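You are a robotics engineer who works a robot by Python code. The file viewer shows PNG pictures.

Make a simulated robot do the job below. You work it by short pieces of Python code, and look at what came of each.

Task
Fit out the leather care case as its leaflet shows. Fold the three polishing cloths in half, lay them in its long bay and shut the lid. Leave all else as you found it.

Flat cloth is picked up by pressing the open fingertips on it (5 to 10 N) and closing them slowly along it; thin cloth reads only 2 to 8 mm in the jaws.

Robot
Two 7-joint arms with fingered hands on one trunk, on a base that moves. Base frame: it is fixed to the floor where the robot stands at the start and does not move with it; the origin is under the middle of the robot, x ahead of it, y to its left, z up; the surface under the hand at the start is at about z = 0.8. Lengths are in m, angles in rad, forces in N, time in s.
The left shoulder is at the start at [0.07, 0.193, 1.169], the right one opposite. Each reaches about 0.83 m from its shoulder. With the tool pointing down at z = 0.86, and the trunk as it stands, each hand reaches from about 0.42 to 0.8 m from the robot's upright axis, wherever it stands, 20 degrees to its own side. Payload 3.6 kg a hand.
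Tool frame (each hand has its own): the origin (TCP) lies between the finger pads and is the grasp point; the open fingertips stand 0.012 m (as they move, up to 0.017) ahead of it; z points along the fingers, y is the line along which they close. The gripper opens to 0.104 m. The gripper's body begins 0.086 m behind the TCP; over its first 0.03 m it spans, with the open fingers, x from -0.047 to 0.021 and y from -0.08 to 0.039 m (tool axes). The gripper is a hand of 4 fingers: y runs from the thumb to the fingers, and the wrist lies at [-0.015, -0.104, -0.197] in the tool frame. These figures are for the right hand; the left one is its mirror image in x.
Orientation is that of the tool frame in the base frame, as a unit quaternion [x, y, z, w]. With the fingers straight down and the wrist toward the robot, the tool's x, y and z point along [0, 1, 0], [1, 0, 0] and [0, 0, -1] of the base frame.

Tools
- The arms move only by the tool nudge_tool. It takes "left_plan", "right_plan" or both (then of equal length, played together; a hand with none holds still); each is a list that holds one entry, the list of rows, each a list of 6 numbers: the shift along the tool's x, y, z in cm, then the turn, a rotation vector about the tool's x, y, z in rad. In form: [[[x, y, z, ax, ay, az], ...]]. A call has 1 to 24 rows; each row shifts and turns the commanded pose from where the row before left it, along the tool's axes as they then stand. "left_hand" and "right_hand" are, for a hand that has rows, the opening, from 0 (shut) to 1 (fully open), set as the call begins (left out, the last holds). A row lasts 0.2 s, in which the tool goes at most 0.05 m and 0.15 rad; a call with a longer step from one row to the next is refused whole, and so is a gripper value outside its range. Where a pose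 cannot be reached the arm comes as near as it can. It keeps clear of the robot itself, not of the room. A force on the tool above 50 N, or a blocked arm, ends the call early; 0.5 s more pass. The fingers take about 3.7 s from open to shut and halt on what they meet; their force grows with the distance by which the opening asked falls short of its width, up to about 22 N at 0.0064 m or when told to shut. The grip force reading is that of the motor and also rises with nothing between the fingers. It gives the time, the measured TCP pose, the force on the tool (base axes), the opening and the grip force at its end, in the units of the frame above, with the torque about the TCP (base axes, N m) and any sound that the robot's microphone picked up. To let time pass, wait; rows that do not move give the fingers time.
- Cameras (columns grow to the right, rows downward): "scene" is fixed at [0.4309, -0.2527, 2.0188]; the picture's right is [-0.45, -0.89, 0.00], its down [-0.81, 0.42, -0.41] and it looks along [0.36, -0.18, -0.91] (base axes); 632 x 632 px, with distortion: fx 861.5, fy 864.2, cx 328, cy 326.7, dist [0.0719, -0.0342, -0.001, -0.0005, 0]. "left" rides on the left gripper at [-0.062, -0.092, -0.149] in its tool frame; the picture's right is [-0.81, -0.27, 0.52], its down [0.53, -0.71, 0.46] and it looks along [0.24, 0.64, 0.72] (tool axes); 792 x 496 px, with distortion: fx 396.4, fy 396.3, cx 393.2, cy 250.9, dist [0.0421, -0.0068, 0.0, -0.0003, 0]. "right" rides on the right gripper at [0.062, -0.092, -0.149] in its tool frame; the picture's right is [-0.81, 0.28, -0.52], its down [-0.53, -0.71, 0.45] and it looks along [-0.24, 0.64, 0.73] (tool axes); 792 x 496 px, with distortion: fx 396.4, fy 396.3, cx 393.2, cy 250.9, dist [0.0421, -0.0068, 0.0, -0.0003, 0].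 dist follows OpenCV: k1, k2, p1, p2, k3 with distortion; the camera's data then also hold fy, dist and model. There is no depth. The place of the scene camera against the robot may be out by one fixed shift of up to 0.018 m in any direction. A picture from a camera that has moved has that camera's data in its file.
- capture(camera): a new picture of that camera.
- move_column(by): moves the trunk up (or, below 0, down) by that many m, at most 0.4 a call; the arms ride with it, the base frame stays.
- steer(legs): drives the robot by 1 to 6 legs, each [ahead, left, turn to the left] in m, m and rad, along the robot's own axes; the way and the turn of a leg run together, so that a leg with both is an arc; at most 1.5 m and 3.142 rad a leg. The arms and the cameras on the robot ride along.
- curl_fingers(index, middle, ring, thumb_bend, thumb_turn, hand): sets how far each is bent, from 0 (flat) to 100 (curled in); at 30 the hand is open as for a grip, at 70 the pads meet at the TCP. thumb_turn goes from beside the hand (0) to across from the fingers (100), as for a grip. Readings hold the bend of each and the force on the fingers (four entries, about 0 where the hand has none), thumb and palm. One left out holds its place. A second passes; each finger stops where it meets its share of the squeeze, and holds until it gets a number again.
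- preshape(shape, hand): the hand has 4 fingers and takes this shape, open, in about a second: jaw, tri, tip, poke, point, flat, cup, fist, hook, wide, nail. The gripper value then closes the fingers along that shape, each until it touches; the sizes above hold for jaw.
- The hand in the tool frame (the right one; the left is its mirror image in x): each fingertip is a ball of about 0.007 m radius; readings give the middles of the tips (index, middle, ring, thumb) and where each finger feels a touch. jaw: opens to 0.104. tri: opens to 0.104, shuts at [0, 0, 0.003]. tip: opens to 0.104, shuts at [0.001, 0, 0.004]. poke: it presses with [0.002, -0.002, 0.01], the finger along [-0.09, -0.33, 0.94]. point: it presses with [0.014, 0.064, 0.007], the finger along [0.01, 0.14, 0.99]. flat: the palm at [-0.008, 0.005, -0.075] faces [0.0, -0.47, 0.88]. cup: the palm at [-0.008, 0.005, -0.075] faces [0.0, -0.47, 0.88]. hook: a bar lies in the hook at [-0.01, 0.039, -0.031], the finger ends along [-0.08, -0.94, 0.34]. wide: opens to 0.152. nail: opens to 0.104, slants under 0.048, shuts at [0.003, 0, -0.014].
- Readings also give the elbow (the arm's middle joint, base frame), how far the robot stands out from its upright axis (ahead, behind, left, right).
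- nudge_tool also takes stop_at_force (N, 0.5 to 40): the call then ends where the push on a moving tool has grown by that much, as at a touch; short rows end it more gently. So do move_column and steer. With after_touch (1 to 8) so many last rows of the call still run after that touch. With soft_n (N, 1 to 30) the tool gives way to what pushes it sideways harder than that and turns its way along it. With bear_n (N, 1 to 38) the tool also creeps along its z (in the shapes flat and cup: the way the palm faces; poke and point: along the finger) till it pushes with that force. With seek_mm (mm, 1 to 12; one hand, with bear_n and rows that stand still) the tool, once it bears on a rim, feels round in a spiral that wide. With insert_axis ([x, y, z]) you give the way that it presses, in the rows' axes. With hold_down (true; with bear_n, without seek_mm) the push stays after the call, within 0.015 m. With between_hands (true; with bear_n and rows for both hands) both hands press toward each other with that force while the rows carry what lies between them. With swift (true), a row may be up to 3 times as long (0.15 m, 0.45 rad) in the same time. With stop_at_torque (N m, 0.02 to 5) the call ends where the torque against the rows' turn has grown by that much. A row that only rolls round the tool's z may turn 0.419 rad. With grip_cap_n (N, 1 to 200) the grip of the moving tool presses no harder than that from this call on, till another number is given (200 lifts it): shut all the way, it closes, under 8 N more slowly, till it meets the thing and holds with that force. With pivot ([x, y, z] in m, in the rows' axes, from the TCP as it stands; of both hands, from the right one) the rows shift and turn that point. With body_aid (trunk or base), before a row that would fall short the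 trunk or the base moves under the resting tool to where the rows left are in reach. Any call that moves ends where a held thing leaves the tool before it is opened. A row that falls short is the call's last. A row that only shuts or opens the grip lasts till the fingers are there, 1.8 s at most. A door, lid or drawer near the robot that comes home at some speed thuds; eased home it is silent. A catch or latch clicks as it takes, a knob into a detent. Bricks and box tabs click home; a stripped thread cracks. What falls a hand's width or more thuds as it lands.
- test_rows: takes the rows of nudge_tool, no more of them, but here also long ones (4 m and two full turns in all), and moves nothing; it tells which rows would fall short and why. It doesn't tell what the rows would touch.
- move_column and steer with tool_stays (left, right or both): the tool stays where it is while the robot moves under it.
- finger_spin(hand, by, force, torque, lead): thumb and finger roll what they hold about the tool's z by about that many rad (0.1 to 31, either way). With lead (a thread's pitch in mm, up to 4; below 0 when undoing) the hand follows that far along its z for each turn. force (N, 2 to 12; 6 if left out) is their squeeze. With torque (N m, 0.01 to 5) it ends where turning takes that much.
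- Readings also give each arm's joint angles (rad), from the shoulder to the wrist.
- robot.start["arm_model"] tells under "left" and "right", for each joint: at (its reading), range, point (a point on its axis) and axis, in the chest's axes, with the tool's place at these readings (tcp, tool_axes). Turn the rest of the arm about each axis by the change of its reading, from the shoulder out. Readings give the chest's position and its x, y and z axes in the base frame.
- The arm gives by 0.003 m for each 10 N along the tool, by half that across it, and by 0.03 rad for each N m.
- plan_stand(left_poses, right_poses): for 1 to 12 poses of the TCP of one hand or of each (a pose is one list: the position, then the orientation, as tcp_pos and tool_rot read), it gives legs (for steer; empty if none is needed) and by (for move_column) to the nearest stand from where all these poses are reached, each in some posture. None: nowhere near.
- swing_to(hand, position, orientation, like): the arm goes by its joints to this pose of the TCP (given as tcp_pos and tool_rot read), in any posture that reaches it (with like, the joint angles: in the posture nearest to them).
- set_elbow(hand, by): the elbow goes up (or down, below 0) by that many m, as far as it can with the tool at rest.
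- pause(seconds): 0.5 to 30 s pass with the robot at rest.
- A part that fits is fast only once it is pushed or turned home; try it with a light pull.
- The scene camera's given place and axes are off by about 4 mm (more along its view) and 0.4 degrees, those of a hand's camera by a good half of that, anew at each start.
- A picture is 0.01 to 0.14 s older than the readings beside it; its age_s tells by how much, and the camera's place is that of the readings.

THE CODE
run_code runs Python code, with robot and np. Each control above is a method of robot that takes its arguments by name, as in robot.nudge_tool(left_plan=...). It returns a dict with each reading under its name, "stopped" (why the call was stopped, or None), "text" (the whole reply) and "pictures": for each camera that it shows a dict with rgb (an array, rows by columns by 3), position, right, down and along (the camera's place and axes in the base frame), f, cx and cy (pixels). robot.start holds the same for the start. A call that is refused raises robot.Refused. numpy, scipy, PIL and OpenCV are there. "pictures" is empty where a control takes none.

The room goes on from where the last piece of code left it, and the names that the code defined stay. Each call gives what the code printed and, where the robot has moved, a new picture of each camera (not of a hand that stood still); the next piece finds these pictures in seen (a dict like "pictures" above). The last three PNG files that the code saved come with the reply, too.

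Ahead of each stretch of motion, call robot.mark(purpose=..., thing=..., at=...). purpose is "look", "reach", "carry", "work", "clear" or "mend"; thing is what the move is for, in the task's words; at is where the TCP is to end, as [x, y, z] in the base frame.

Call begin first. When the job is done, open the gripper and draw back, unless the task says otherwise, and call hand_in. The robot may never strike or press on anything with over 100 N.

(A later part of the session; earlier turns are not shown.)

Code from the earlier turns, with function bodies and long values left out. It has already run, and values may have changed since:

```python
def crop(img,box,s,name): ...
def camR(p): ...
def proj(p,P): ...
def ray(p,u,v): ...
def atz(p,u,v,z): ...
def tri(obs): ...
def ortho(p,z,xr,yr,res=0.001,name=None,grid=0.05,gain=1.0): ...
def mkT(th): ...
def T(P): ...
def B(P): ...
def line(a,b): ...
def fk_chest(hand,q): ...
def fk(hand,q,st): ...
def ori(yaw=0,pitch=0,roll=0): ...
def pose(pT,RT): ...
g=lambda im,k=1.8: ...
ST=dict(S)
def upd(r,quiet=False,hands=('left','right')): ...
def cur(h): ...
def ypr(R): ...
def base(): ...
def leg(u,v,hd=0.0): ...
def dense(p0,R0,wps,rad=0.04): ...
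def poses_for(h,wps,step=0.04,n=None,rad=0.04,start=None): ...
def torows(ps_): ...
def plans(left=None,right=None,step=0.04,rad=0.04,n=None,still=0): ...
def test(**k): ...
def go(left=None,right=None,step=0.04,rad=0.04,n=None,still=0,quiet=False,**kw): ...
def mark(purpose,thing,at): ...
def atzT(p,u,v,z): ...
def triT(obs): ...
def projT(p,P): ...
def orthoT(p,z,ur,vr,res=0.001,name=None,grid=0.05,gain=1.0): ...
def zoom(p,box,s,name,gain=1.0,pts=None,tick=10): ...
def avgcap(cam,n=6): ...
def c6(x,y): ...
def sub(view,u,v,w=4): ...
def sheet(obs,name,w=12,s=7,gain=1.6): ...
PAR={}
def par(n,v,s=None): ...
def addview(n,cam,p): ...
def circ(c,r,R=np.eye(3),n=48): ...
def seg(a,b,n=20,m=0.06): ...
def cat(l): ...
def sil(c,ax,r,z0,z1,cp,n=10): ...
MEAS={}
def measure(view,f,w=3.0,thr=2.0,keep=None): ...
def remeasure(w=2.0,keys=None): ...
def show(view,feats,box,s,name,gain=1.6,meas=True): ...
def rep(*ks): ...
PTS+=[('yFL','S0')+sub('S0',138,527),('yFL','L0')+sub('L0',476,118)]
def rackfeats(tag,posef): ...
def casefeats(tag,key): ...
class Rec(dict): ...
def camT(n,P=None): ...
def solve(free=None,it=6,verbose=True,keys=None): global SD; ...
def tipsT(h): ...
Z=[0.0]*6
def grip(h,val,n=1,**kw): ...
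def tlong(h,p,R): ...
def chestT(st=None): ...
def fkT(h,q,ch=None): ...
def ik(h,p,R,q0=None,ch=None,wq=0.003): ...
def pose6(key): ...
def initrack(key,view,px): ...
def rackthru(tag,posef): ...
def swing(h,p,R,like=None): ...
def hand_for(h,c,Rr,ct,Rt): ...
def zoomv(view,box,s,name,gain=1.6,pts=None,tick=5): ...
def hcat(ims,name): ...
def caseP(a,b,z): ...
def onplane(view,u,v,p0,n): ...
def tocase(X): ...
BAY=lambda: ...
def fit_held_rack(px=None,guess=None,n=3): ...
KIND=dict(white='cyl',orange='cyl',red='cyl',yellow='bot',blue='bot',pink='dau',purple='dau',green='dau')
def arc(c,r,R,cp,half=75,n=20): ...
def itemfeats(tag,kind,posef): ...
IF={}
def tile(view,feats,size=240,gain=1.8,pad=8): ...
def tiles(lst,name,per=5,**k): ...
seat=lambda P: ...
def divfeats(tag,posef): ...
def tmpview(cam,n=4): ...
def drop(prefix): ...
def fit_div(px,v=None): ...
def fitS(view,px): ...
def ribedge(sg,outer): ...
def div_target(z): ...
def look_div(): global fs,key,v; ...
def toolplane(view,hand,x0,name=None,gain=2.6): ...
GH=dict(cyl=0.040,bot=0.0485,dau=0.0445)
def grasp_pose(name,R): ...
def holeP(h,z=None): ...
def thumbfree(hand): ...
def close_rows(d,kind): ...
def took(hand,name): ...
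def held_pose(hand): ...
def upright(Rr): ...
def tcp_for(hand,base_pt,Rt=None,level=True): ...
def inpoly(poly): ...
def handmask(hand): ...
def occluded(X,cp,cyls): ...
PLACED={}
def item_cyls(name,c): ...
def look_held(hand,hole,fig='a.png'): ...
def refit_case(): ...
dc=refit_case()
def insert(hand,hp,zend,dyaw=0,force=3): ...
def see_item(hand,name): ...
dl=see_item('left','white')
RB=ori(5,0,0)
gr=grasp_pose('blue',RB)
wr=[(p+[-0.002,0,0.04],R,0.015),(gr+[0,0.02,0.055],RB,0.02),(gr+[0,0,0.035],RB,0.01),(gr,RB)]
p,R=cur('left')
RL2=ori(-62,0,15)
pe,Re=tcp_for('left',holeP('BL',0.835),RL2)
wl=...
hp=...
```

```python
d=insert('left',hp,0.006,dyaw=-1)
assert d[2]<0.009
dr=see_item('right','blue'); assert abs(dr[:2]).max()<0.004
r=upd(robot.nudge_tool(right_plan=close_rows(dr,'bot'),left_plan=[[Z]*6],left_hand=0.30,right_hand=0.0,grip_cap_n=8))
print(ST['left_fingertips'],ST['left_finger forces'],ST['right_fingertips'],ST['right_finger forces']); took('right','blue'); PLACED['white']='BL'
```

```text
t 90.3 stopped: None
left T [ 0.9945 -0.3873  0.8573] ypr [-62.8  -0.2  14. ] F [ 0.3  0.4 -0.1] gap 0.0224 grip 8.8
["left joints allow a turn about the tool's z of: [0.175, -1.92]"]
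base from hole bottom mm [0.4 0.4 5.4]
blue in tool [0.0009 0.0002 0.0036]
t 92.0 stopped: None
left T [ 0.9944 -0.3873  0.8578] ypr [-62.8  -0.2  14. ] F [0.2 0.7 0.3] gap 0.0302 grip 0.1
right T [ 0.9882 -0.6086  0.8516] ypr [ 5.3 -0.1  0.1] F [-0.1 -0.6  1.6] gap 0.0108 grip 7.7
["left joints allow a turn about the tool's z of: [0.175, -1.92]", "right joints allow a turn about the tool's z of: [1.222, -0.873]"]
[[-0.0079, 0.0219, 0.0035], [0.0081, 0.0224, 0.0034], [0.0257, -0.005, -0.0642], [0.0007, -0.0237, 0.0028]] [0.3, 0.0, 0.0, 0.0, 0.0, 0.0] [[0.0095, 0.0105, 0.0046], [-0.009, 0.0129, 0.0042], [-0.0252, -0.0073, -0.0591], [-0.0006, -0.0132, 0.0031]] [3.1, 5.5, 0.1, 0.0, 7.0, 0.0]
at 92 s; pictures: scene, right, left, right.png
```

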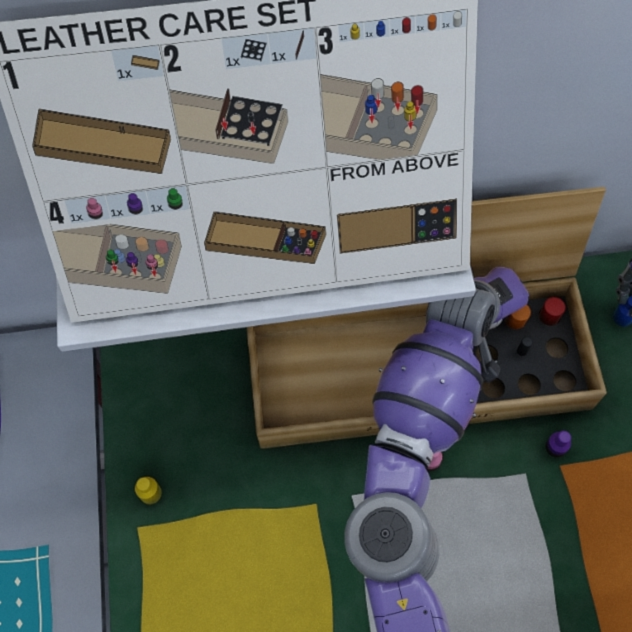

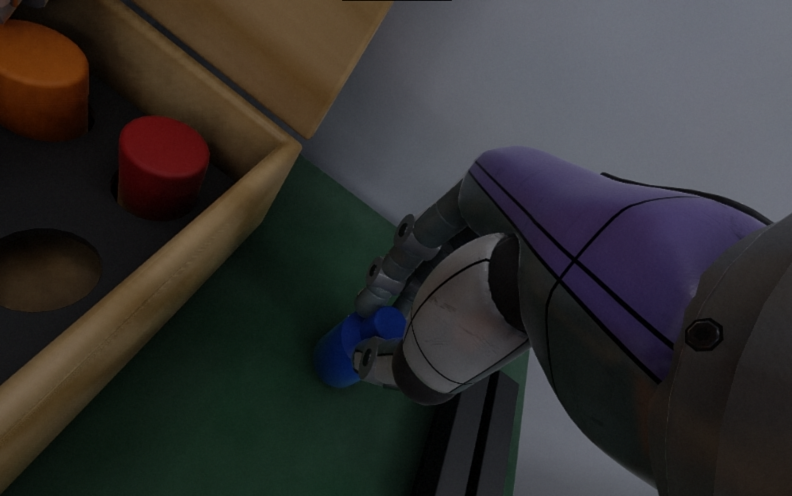

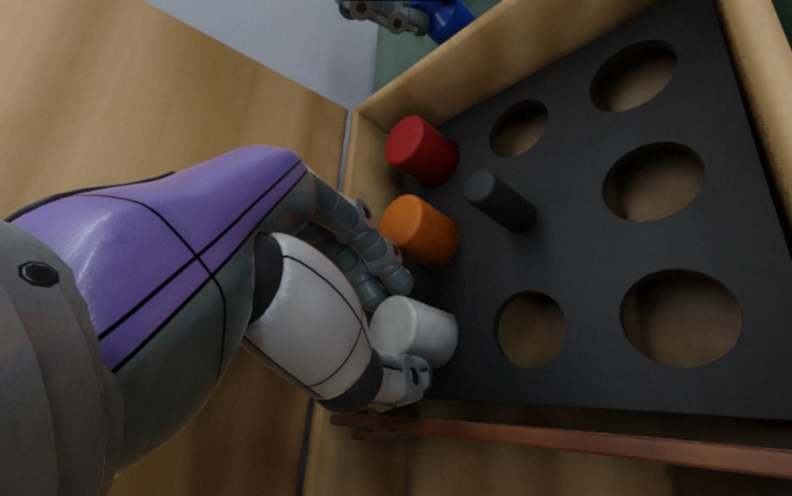

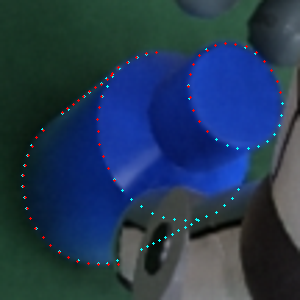

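```python
RY=ori(-8,0,0); gl=grasp_pose('yellow',RY)
p,R=cur('left')
wl=[(p+[-0.002,0,0.036],R,0.015),([0.89,-0.375,0.90],R,0.04),([0.80,-0.2,0.91],ori(-40,0,8),0.06),(gl+[0,-0.02,0.055],RY,0.03),(gl+[0,0,0.03],RY,0.01),(gl,RY)]
p,R=cur('right'); pe,Re=tcp_for('right',holeP('ML',0.835),RB)
wr=[(p+[0,0,0.08],R,0.025),([pe[0],pe[1]-0.003,0.932],Re,0.02),(pe,Re)]
if test(left=wl,right=wr,step=0.042):
    mark('carry','blue bottle',pe-[0,0,0.027]); r=go(left=wl,right=wr,step=0.042); print(ST['right_fingertips']); hp=look_held('right','ML')
```

```text
19 rows: every row is in reach
t 96.2 stopped: None
left T [0.8086 0.1197 0.8509] ypr [-8.2 -0.4 -0.2] F [-0.   0.1 -0.1] gap 0.0305 grip 0.0
right T [ 0.9436 -0.3862  0.8854] ypr [ 4.8 -0.1  0.1] F [-0.1 -0.1 -0.3] gap 0.0092 grip 8.2
["left joints allow a turn about the tool's z of: [0.698, -2.618]", "right joints allow a turn about the tool's z of: [1.047, -1.222]"]
[[0.0095, 0.0105, 0.0046], [-0.0089, 0.0125, 0.0048], [-0.0246, -0.0058, -0.0659], [0.001, -0.0146, 0.0036]]
blue base [ 0.9427 -0.3861  0.8337] sd [0.0002 0.0001 0.0004] tilt [0.8 3. ] | hole [ 0.9438 -0.3857  0.8097] rack [ 0.9425 -0.4376 -0.0242  0.8097] sd [0.     0.     0.0007 0.0001] | off mm [-1.1 -0.4 24. ]
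at 96 s; pictures: scene, right, left, a.png
```

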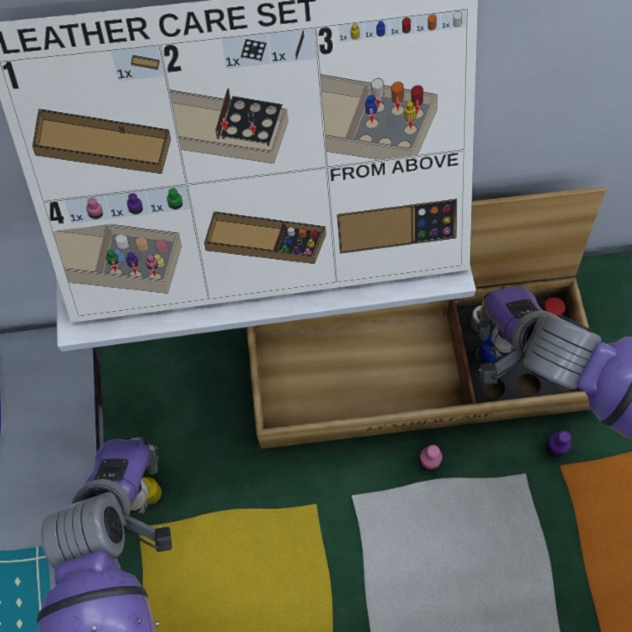

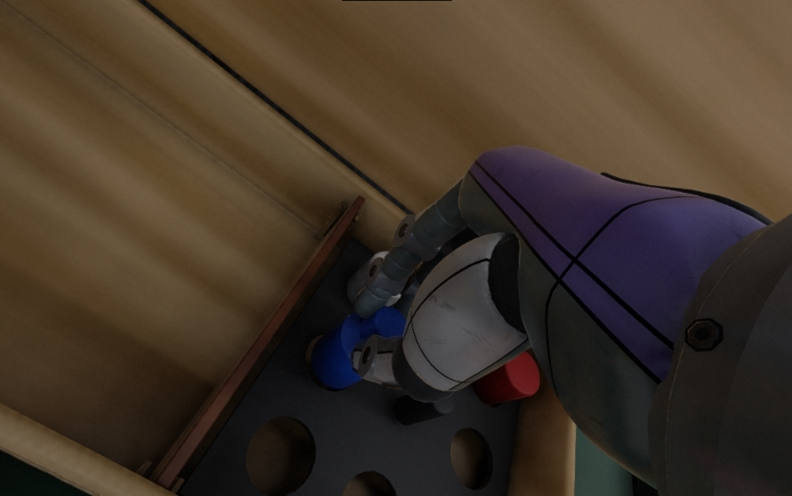

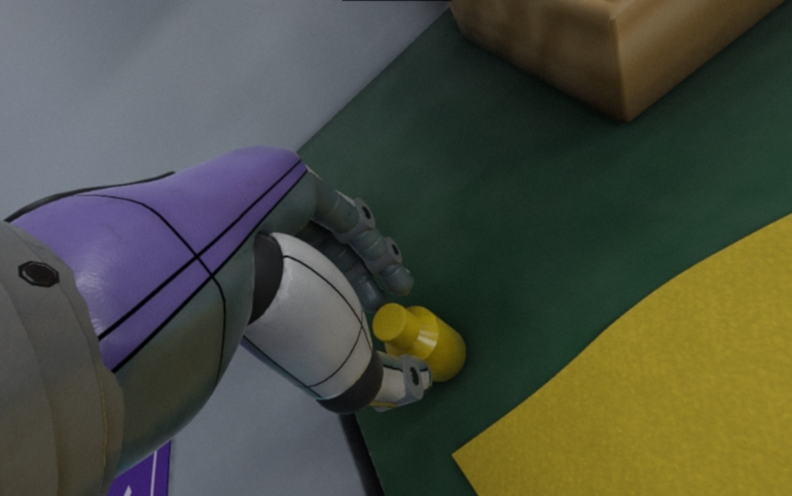

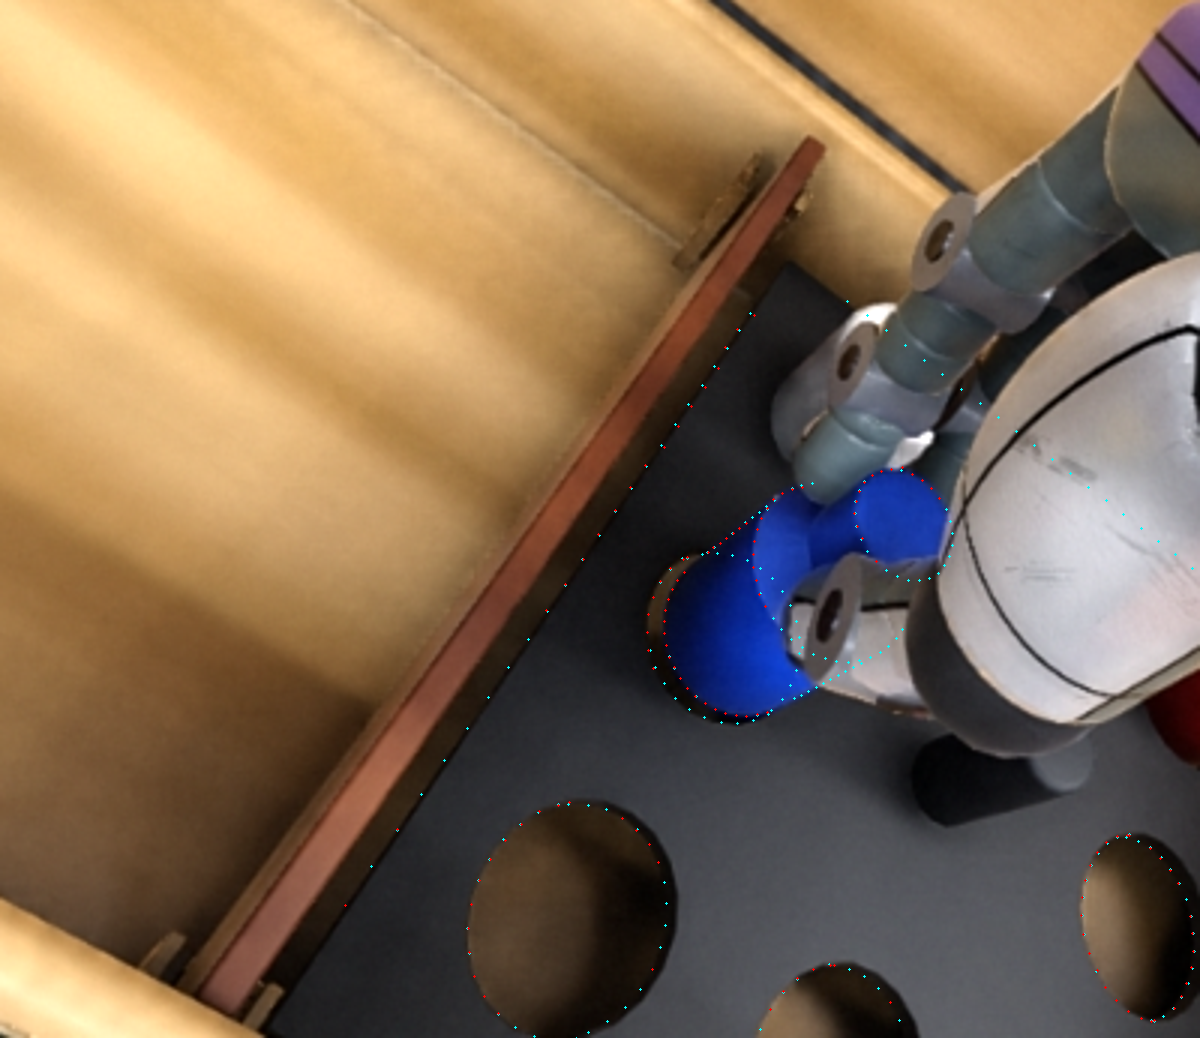

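```python
d=insert('right',hp,-0.001)
assert d[2]<0.004
dl=see_item('left','yellow'); assert abs(dl[:2]).max()<0.004
r=upd(robot.nudge_tool(left_plan=close_rows(dl,'bot'),right_plan=[[Z]*6],right_hand=0.23,left_hand=0.0,grip_cap_n=8))
print(ST['left_fingertips'],ST['left_finger forces'],ST['right_fingertips'],ST['right_finger forces']); took('left','yellow'); PLACED['blue']='ML'
```

```text
t 98.5 stopped: None
right T [ 0.9416 -0.3852  0.8608] ypr [ 4.8  2.7 -0.8] F [-0.2 -0.1 -0.2] gap 0.0092 grip 7.9
["right joints allow a turn about the tool's z of: [1.047, -1.396]"]
base from hole bottom mm [-0.4  0.1 -0.6]
yellow in tool [0.0001 0.0004 0.0036]
t 100.9 stopped: None
left T [0.8077 0.1193 0.8517] ypr [-8.3 -0.3 -0.1] F [ 0.3 -0.2  1.3] gap 0.0105 grip 7.8
right T [ 0.9416 -0.3854  0.8608] ypr [ 4.8  2.8 -0.9] F [-0.2 -0.2  0. ] gap 0.0227 grip 0.0
["left joints allow a turn about the tool's z of: [0.698, -2.618]", "right joints allow a turn about the tool's z of: [1.047, -1.396]"]
[[-0.0088, 0.0112, 0.004], [0.0091, 0.0118, 0.0043], [0.0253, -0.0047, -0.0649], [-0.0006, -0.0139, 0.0024]] [3.2, 4.6, 0.0, 0.1, 6.8, 0.0] [[0.0097, 0.0189, 0.0043], [-0.0097, 0.0191, 0.0038], [-0.0247, -0.0074, -0.0539], [-0.0001, -0.0203, 0.0031]] [0.0, 0.0, 0.1, 0.0, 0.0, 0.1]
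at 101 s; pictures: scene, right, left, left.png
```

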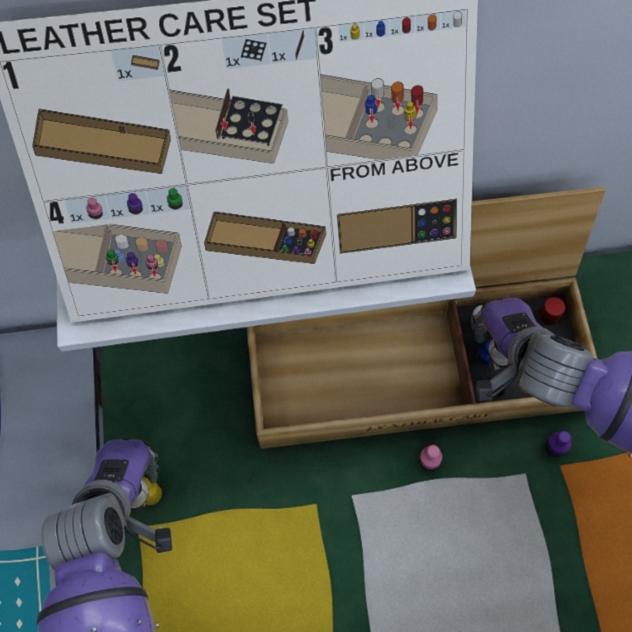

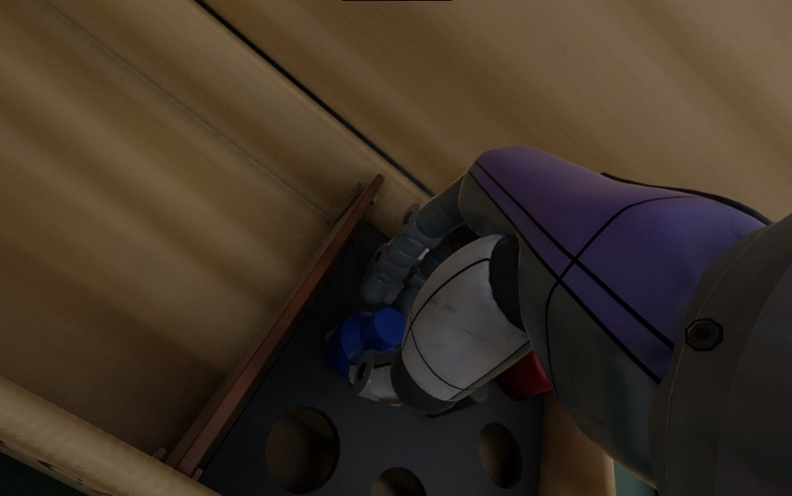

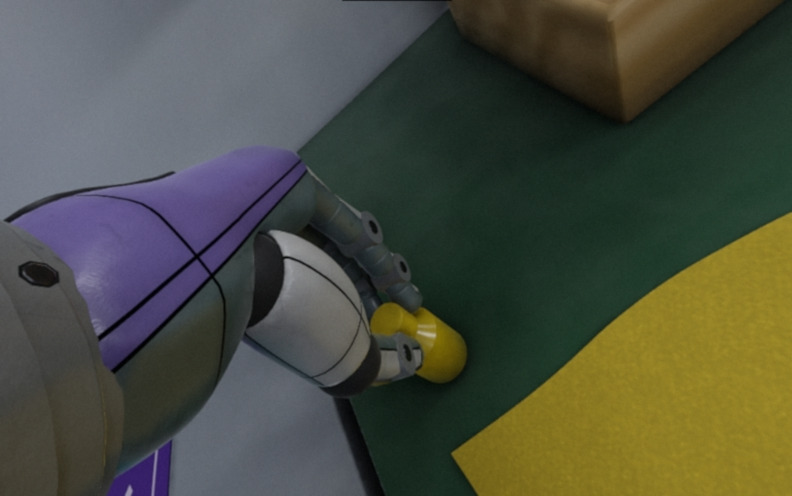

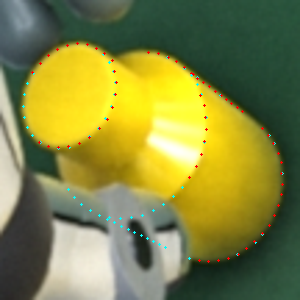

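```python
RP=ori(45,0,0)
p,R=cur('right')
wr=[(p+[0,0,0.04],R,0.02),([0.86,-0.52,0.91],ori(20),0.06),([0.78,-0.66,0.91],RP)]
p,R=cur('left'); pe,Re=tcp_for('left',holeP('MR',0.835),RY)
wl=[(p+[0,0,0.075],R,0.03),([0.82,-0.02,0.935],Re,0.04),([0.84,-0.38,0.934],Re,0.07),([pe[0]-0.003,pe[1]+0.002,0.932],Re,0.02),(pe,Re)]
if test(left=wl,right=wr,step=0.045):
    mark('carry','yellow bottle',pe-[0,0,0.027]); r=go(left=wl,right=wr,step=0.045,right_hand=0.30); print(ST['left_fingertips']); hp=look_held('left','MR')
```

```text
19 rows: every row is in reach
t 105.1 stopped: None
left T [ 0.9433 -0.4895  0.8865] ypr [-7.6 -0.5 -0.1] F [ 0.1  0.1 -0.3] gap 0.0097 grip 7.6
right T [ 0.78   -0.6599  0.9108] ypr [45.1  0.2 -0.1] F [-0.1 -0.1  0. ] gap 0.03 grip 0.0
["left joints allow a turn about the tool's z of: [1.047, -0.698]", "right joints allow a turn about the tool's z of: [3.142, -2.793]"]
[[-0.0079, 0.0111, 0.0042], [0.0091, 0.0118, 0.0043], [0.025, -0.0042, -0.0661], [-0.0006, -0.0139, 0.0024]]
yellow base [ 0.9415 -0.4894  0.8352] sd [0.0002 0.0001 0.0004] tilt [-0.7  4.3] | hole [ 0.9422 -0.4905  0.8082] rack [ 0.9435 -0.4386 -0.0245  0.8082] sd [0.0001 0.0001 0.0013 0.0002] | off mm [-0.7  1.1 27. ]
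at 105 s; pictures: scene, right, left, a.png
```

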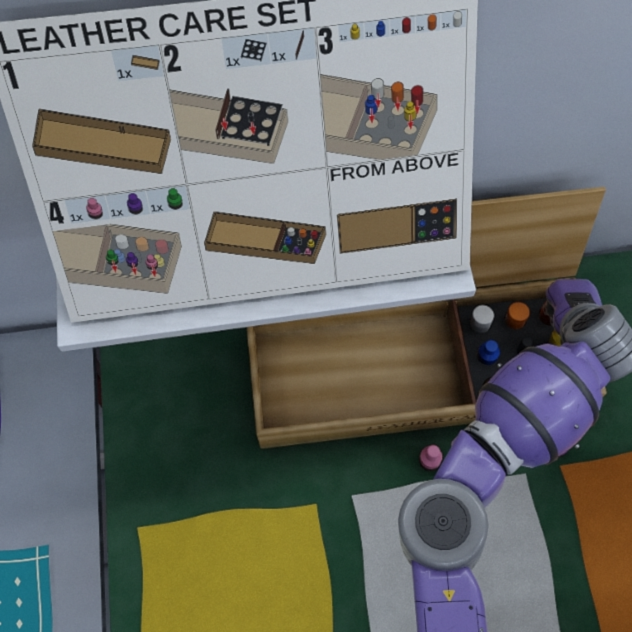

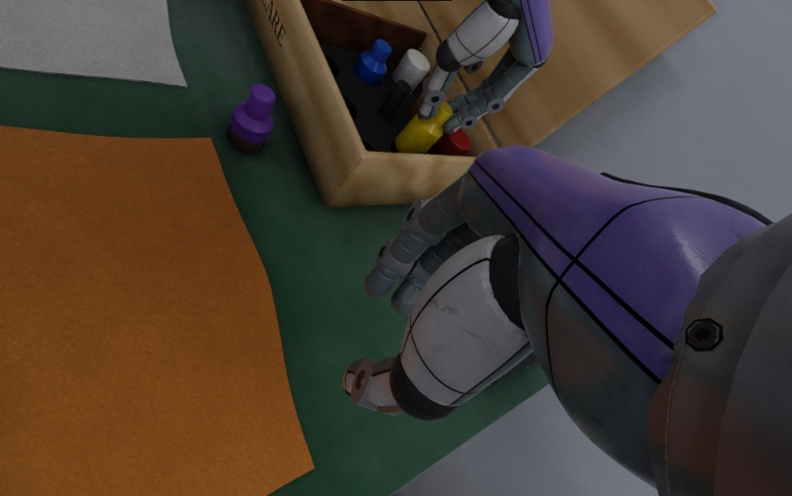

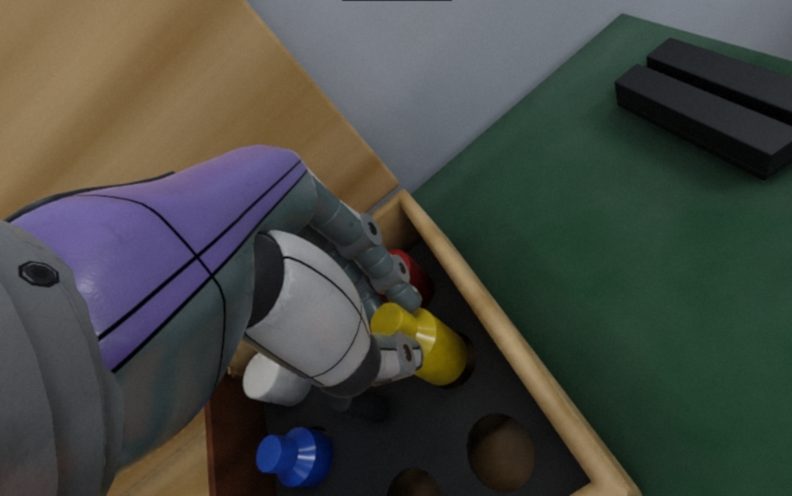

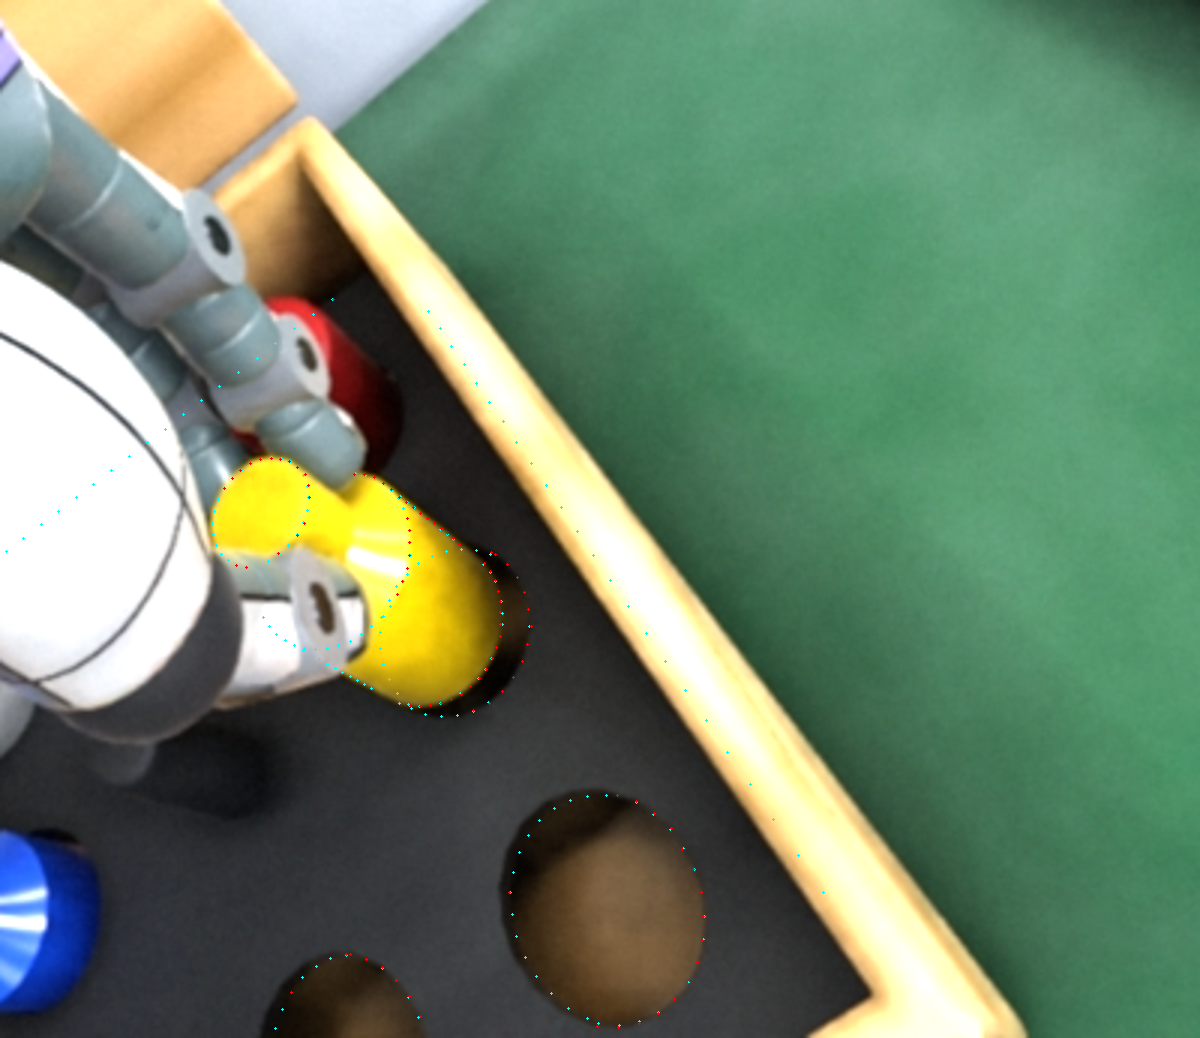

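```python
d=insert('left',hp,-0.001)
assert d[2]<0.004
r=grip('left',0.23); PLACED['yellow']='MR'
GH['dau']=0.044
p,R=cur('left'); print(ST['left_joint angles'])
for yw in(-45,-70,-90):
    RG=ori(yw,0,0); gl=grasp_pose('green',RG)
    wl=[(p+[0,0,0.04],R,0.02),([0.80,-0.33,0.91],ori(-20),0.08),(gl+[0.02,0,0.06],RG,0.03),(gl+[0,0,0.03],RG,0.01),(gl,RG)]
    test(left=wl); q,e=ik('left',gl,RG,[1.85,1.6,-1.4,2.3,1.2,-1.0,0.3]); print(yw,q.round(2),e,fkT('left',q)[2][[3,5]].round(3).tolist())
```

```text
t 107.3 stopped: None
left T [ 0.9402 -0.4911  0.8591] ypr [-7.7  3.9  1.1] F [0.1 0.1 1.5] gap 0.0097 grip 7.8
["left joints allow a turn about the tool's z of: [1.222, -0.873]"]
base from hole bottom mm [ 0.2  0.1 -0.3]
t 108.7 stopped: None
left T [ 0.9401 -0.491   0.8582] ypr [-7.7  3.7  1.1] F [0.1 0.  0.1] gap 0.0243 grip 0.0
["left joints allow a turn about the tool's z of: [1.222, -0.873]"]
[[-0.0084, 0.0188, 0.0043], [0.0075, 0.0195, 0.0033], [0.0241, -0.0067, -0.0561], [0.0001, -0.0202, 0.003]] [0.0, 0.1, 0.0, 0.0, 0.1, 0.0]
[2.082, 0.065, -1.52, 1.126, 0.867, -1.182, 1.038]
18 rows: left hand would fall short: row 13, 14, 15, 16, 17 (row 13: joint 4 at its end (1 is at the shoulder); short by 0.02 m and 0.017 rad; the last pose is in reach with the trunk moved by 0.1 m; with body_aid the robot looks for a place from which the rows are in reach)
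left fingertips at the last pose, as now bent (base frame): [[0.458, -0.328, 0.843], [0.474, -0.321, 0.843], [0.478, -0.291, 0.903], [0.45, -0.289, 0.844]]
-45 [ 2.09  2.07 -1.67  2.46  1.85 -0.87 -0.56] 0.03258313022741316 [[0.223, 0.069, 1.081], [0.496, -0.016, 1.039]]
18 rows: every row is in reach
-70 [ 2.08  1.98 -1.63  2.46  1.98 -1.01 -0.91] 0.00012623921784536883 [[0.248, 0.078, 1.081], [0.514, -0.029, 1.045]]
20 rows: every row is in reach
-90 [ 2.04  1.85 -1.58  2.36  2.1  -1.17 -1.21] 0.0001248350393179279 [[0.289, 0.089, 1.081], [0.551, -0.027, 1.045]]
at 109 s; pictures: scene, left
```

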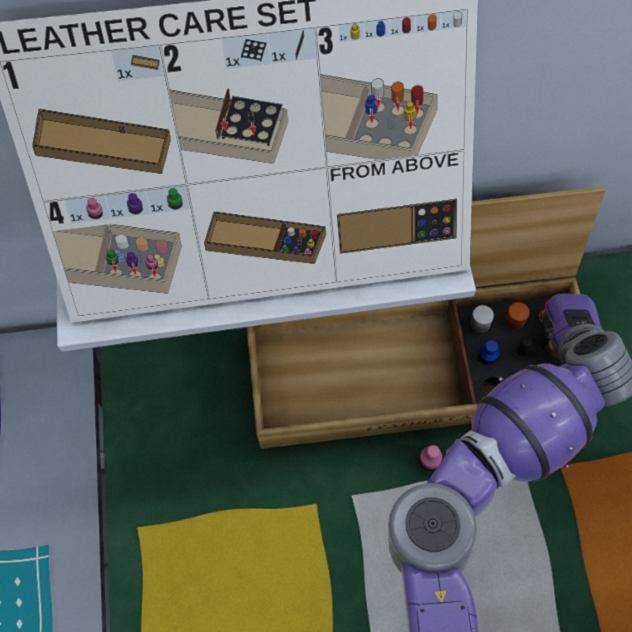

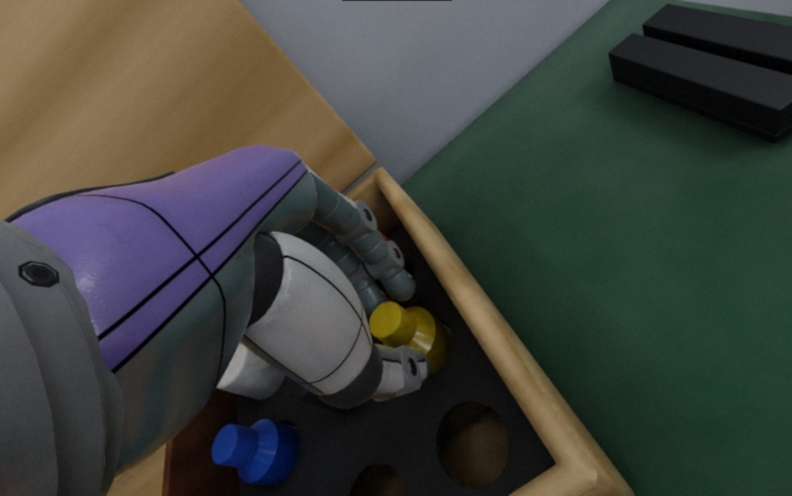

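```python
RG=ori(-80,0,0); gl=grasp_pose('green',RG); RP=ori(56,0,0); gr=grasp_pose('purple',RP)
p,R=cur('left')
wl=[(p+[0,0,0.04],R,0.02),([0.80,-0.30,0.91],ori(-25),0.08),(gl+[0.02,0,0.06],RG,0.03),(gl+[0,0,0.03],RG,0.01),(gl,RG)]
wr=[(gr+[0,-0.01,0.06],RP,0.025),(gr,RP)]
if test(left=wl,right=wr):
    mark('reach','green and purple daubers',gr); r=go(left=wl,right=wr,left_hand=0.31)
    dl=see_item('left','green'); dr=see_item('right','purple')
```

```text
19 rows: every row is in reach
t 113.0 stopped: None
left T [ 0.536  -0.1323  0.8472] ypr [-79.9   0.1   0.2] F [-0.1  0.1  0.1] gap 0.0313 grip 0.1
right T [ 0.7996 -0.462   0.8467] ypr [55.7 -0.4  0. ] F [ 0.2 -0.2  0.1] gap 0.03 grip 0.1
["left joints allow a turn about the tool's z of: [2.618, -0.175]", "right joints allow a turn about the tool's z of: [2.967, -2.793]"]
green in tool [-0.0004  0.0001  0.0031]
purple in tool [-0.      0.0012  0.0026]
at 113 s; pictures: scene, right, left, left.png, right.png
```

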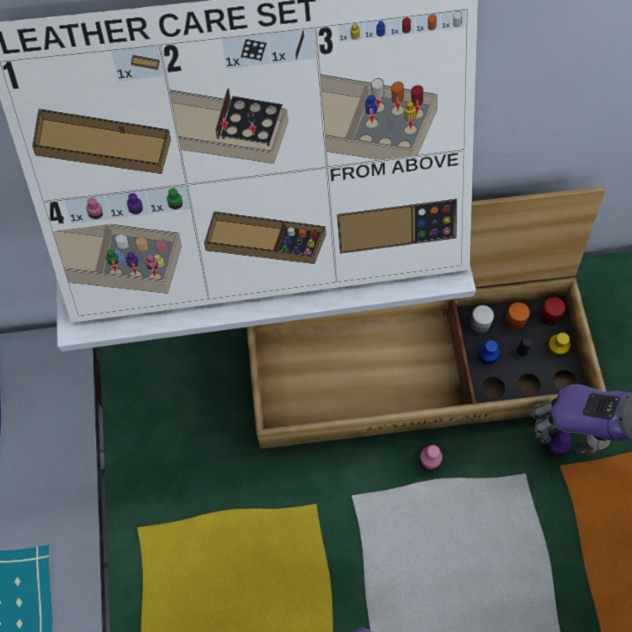

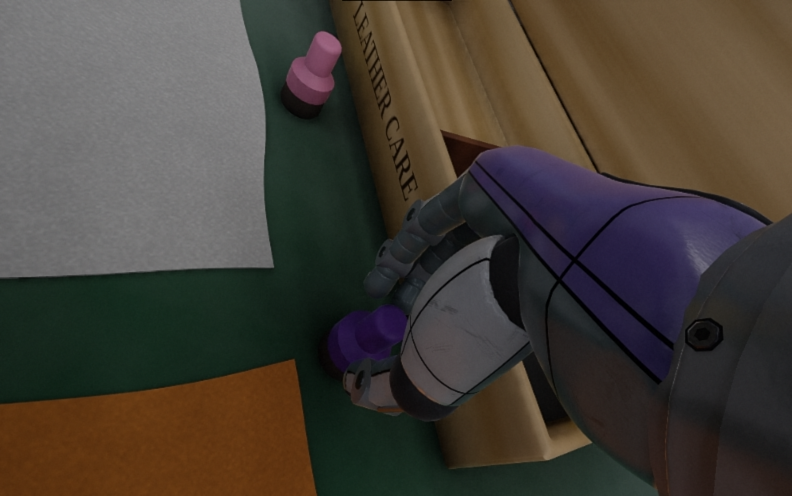

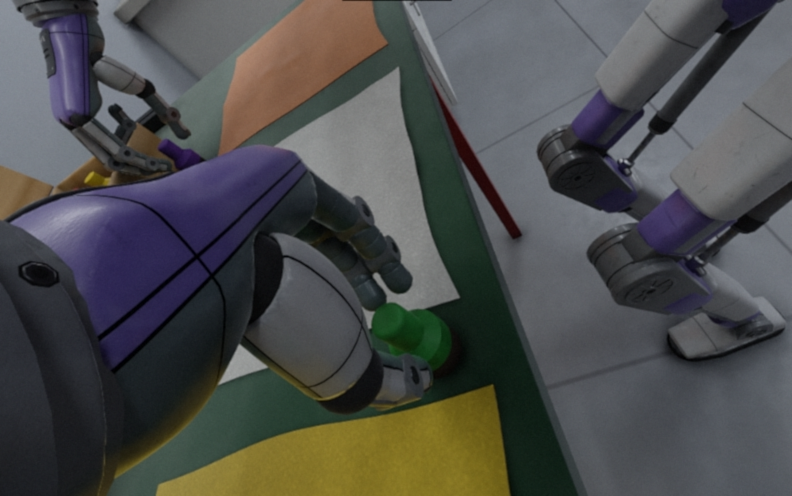

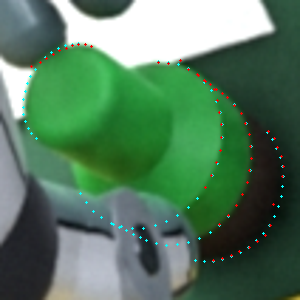

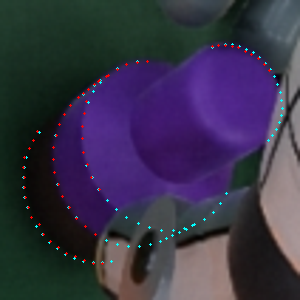

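```python
Lcloth=avgcap('left',3); Rcloth=avgcap('right',3)
r=upd(robot.nudge_tool(left_plan=close_rows(dl,'dau'),right_plan=close_rows(dr,'dau'),left_hand=0.0,right_hand=0.0,grip_cap_n=8))
print(ST['left_fingertips'],ST['left_finger forces'],ST['right_fingertips'],ST['right_finger forces']); took('left','green'); took('right','purple')
assert min(ST['left_finger_gap'],ST['right_finger_gap'])>0.006
p,R=cur('right'); pe,Re=tcp_for('right',holeP('FM',0.836),RP)
wr=[(p+[0,0,0.085],R,0.022),([pe[0]+0.002,pe[1],0.931],Re,0.02),(pe,Re)]
if test(right=wr,step=0.028):
    mark('carry','purple dauber',pe-[0,0,0.027]); r=go(right=wr,step=0.028); print(ST['right_fingertips']); hp=look_held('right','FM')
```

```text
t 115.7 stopped: None
left T [ 0.5361 -0.1313  0.8473] ypr [-80.   -0.    0.2] F [-0.2  0.   0. ] gap 0.0092 grip 6.6
right T [ 0.7999 -0.4624  0.8469] ypr [55.7 -0.4  0. ] F [-0.2  0.  -0.1] gap 0.0105 grip 8.3
["left joints allow a turn about the tool's z of: [2.618, -0.175]", "right joints allow a turn about the tool's z of: [2.967, -2.793]"]
[[-0.0098, 0.013, 0.0043], [0.0094, 0.0104, 0.0037], [0.0244, -0.0048, -0.0656], [0.0008, -0.0126, 0.0031]] [3.0, 4.3, 0.1, 0.1, 6.0, 0.1] [[0.0094, 0.01, 0.004], [-0.0089, 0.011, 0.0037], [-0.0255, -0.0039, -0.0658], [0.0003, -0.0149, 0.0032]] [3.3, 4.1, 0.1, 0.2, 6.5, 0.0]
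10 rows: every row is in reach
t 118.2 stopped: None
right T [ 0.8904 -0.438   0.8824] ypr [56.4 -0.4  0. ] F [-0.1  0.1 -0.1] gap 0.0105 grip 7.6
["right joints allow a turn about the tool's z of: [2.618, -0.873]"]
[[0.0094, 0.01, 0.004], [-0.0089, 0.011, 0.0037], [-0.0255, -0.0039, -0.0658], [0.0005, -0.0142, 0.0028]]
purple base [ 0.8902 -0.4363  0.8369] sd [0.0002 0.0001 0.0004] tilt [ 2.7 -0.2] | hole [ 0.8902 -0.4378  0.8087] rack [ 0.9421 -0.439  -0.0227  0.8087] sd [0.0001 0.     0.0007 0.0001] | off mm [ 0.1  1.5 28.2]
at 118 s; pictures: scene, right, left, a.png
```

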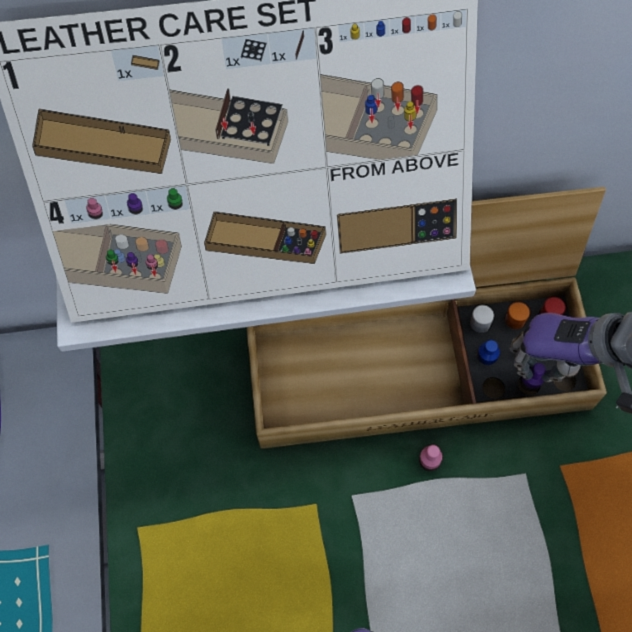

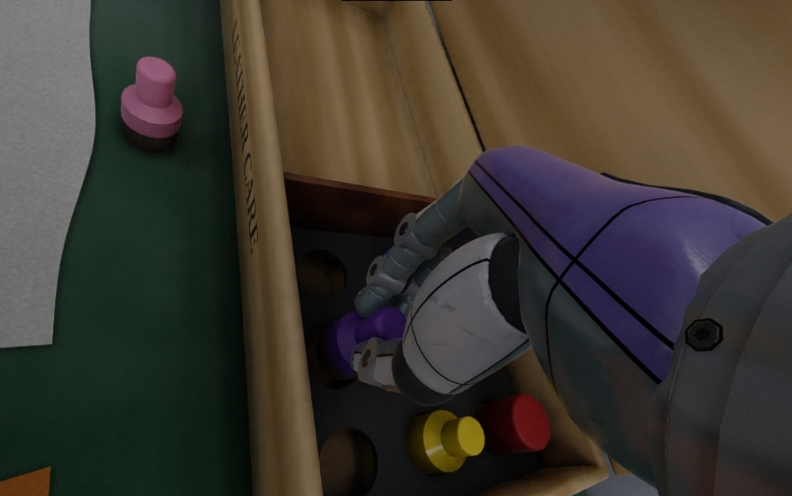

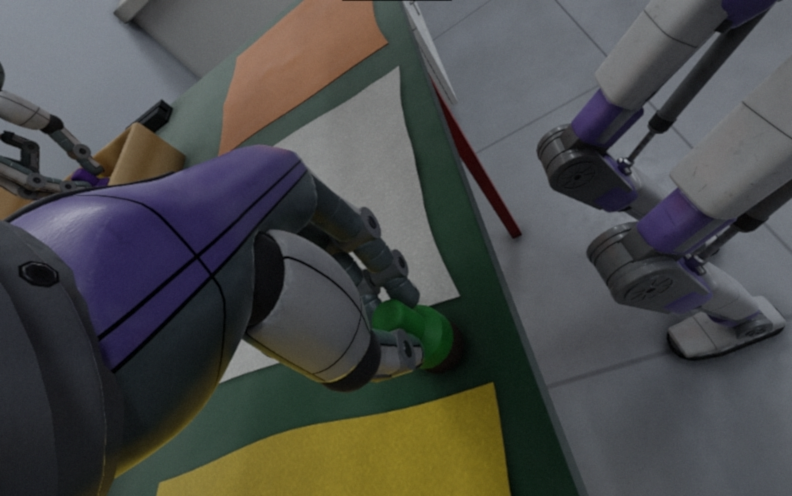

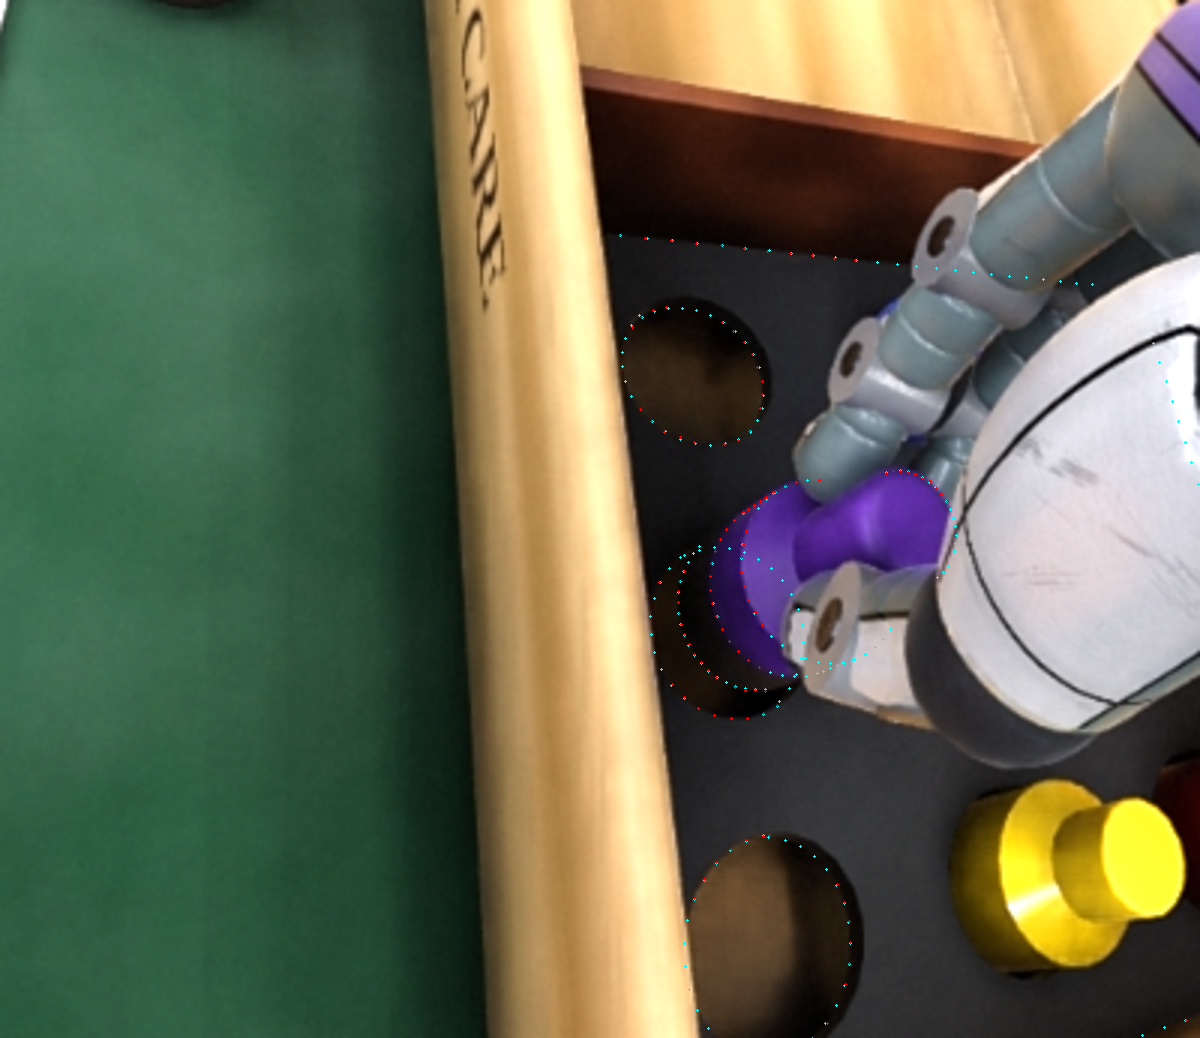

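```python
d=insert('right',hp,-0.001)
assert d[2]<0.004
gr=grasp_pose('pink',RP)
mark('clear','purple dauber',gr); r=grip('right',0.22); PLACED['purple']='FM'
p,R=cur('right')
wr=[(p+[0,0,0.045],R,0.02),(gr+[0,-0.01,0.058],RP,0.025),(gr,RP)]
if test(right=wr,step=0.035):
    mark('reach','pink dauber',gr); r=go(right=wr,step=0.035,right_hand=0.29); dr=see_item('right','pink')
```

```text
t 120.3 stopped: None
right T [ 0.8904 -0.4377  0.8539] ypr [56.3 -2.7 -1.1] F [0.1 0.1 0.3] gap 0.0105 grip 8.4
["right joints allow a turn about the tool's z of: [2.443, -0.873]"]
base from hole bottom mm [-0.2 -0.1 -0.3]
t 121.8 stopped: None
right T [ 0.8903 -0.4378  0.8535] ypr [56.3 -2.7 -1.1] F [ 0.2 -0.  -0.1] gap 0.0227 grip 0.0
["right joints allow a turn about the tool's z of: [2.443, -0.873]"]
[[0.0093, 0.0184, 0.0041], [-0.0081, 0.0183, 0.004], [-0.0251, -0.007, -0.0561], [-0.0008, -0.0198, 0.0025]] [0.1, 0.0, 0.0, 0.0, 0.1, 0.1]
10 rows: every row is in reach
t 124.3 stopped: None
right T [ 0.8034 -0.2785  0.8471] ypr [55.7 -0.2 -0.1] F [-0.1 -0.3  0.1] gap 0.0289 grip 0.0
["right joints allow a turn about the tool's z of: [1.92, -1.222]"]
pink in tool [0.0006 0.0001 0.003 ]
at 124 s; pictures: scene, right, right.png
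```

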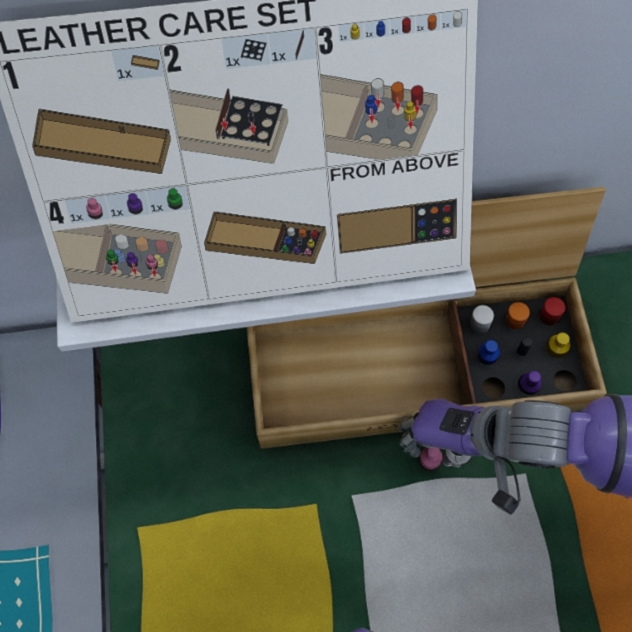

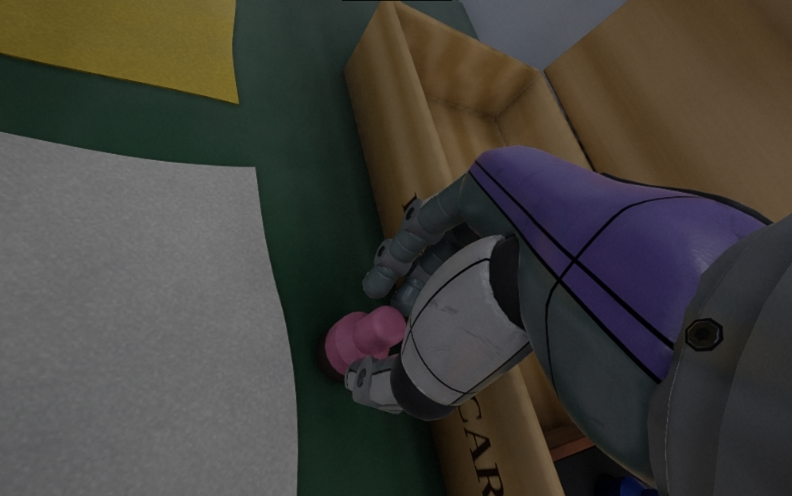

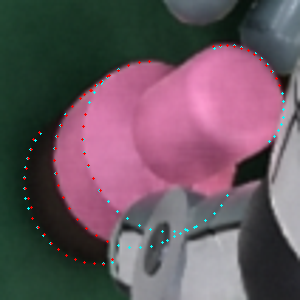

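```python
r=upd(robot.nudge_tool(right_plan=close_rows(dr,'dau'),right_hand=0.0,grip_cap_n=8),hands=['right']); took('right','pink')
assert ST['right_finger_gap']>0.006
p,R=cur('right'); pe,Re=tcp_for('right',holeP('FR',0.836),ori(48,0,0))
wr=[(p+[0,0,0.085],R,0.022),([pe[0]+0.002,pe[1]+0.002,0.931],Re,0.02),(pe,Re)]
if test(right=wr,step=0.033):
    mark('carry','pink dauber',pe-[0,0,0.027]); r=go(right=wr,step=0.033); print(ST['right_fingertips']); hp=look_held('right','FR')
```

```text
t 126.0 stopped: None
right T [ 0.8024 -0.2784  0.8471] ypr [55.9 -0.2 -0.2] F [-0.3 -0.6 -0.1] gap 0.0086 grip 5.7
["right joints allow a turn about the tool's z of: [1.92, -1.396]"]
13 rows: every row is in reach
t 129.0 stopped: None
right T [ 0.8884 -0.4896  0.8822] ypr [48.2  0.  -0.3] F [ 0.2 -0.3 -0.1] gap 0.0095 grip 5.6
["right joints allow a turn about the tool's z of: [2.618, -1.222]"]
[[0.0093, 0.0101, 0.0033], [-0.0091, 0.011, 0.0052], [-0.0251, -0.0043, -0.0649], [-0.0003, -0.0144, 0.0022]]
pink base [ 0.8876 -0.4893  0.8355] sd [0.0002 0.0001 0.0005] tilt [0.4 1.3] | hole [ 0.8891 -0.4893  0.8086] rack [ 0.9423 -0.4386 -0.0236  0.8086] sd [0.0001 0.0001 0.0016 0.0001] | off mm [-1.5 -0.1 26.9]
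at 129 s; pictures: scene, right, a.png
```

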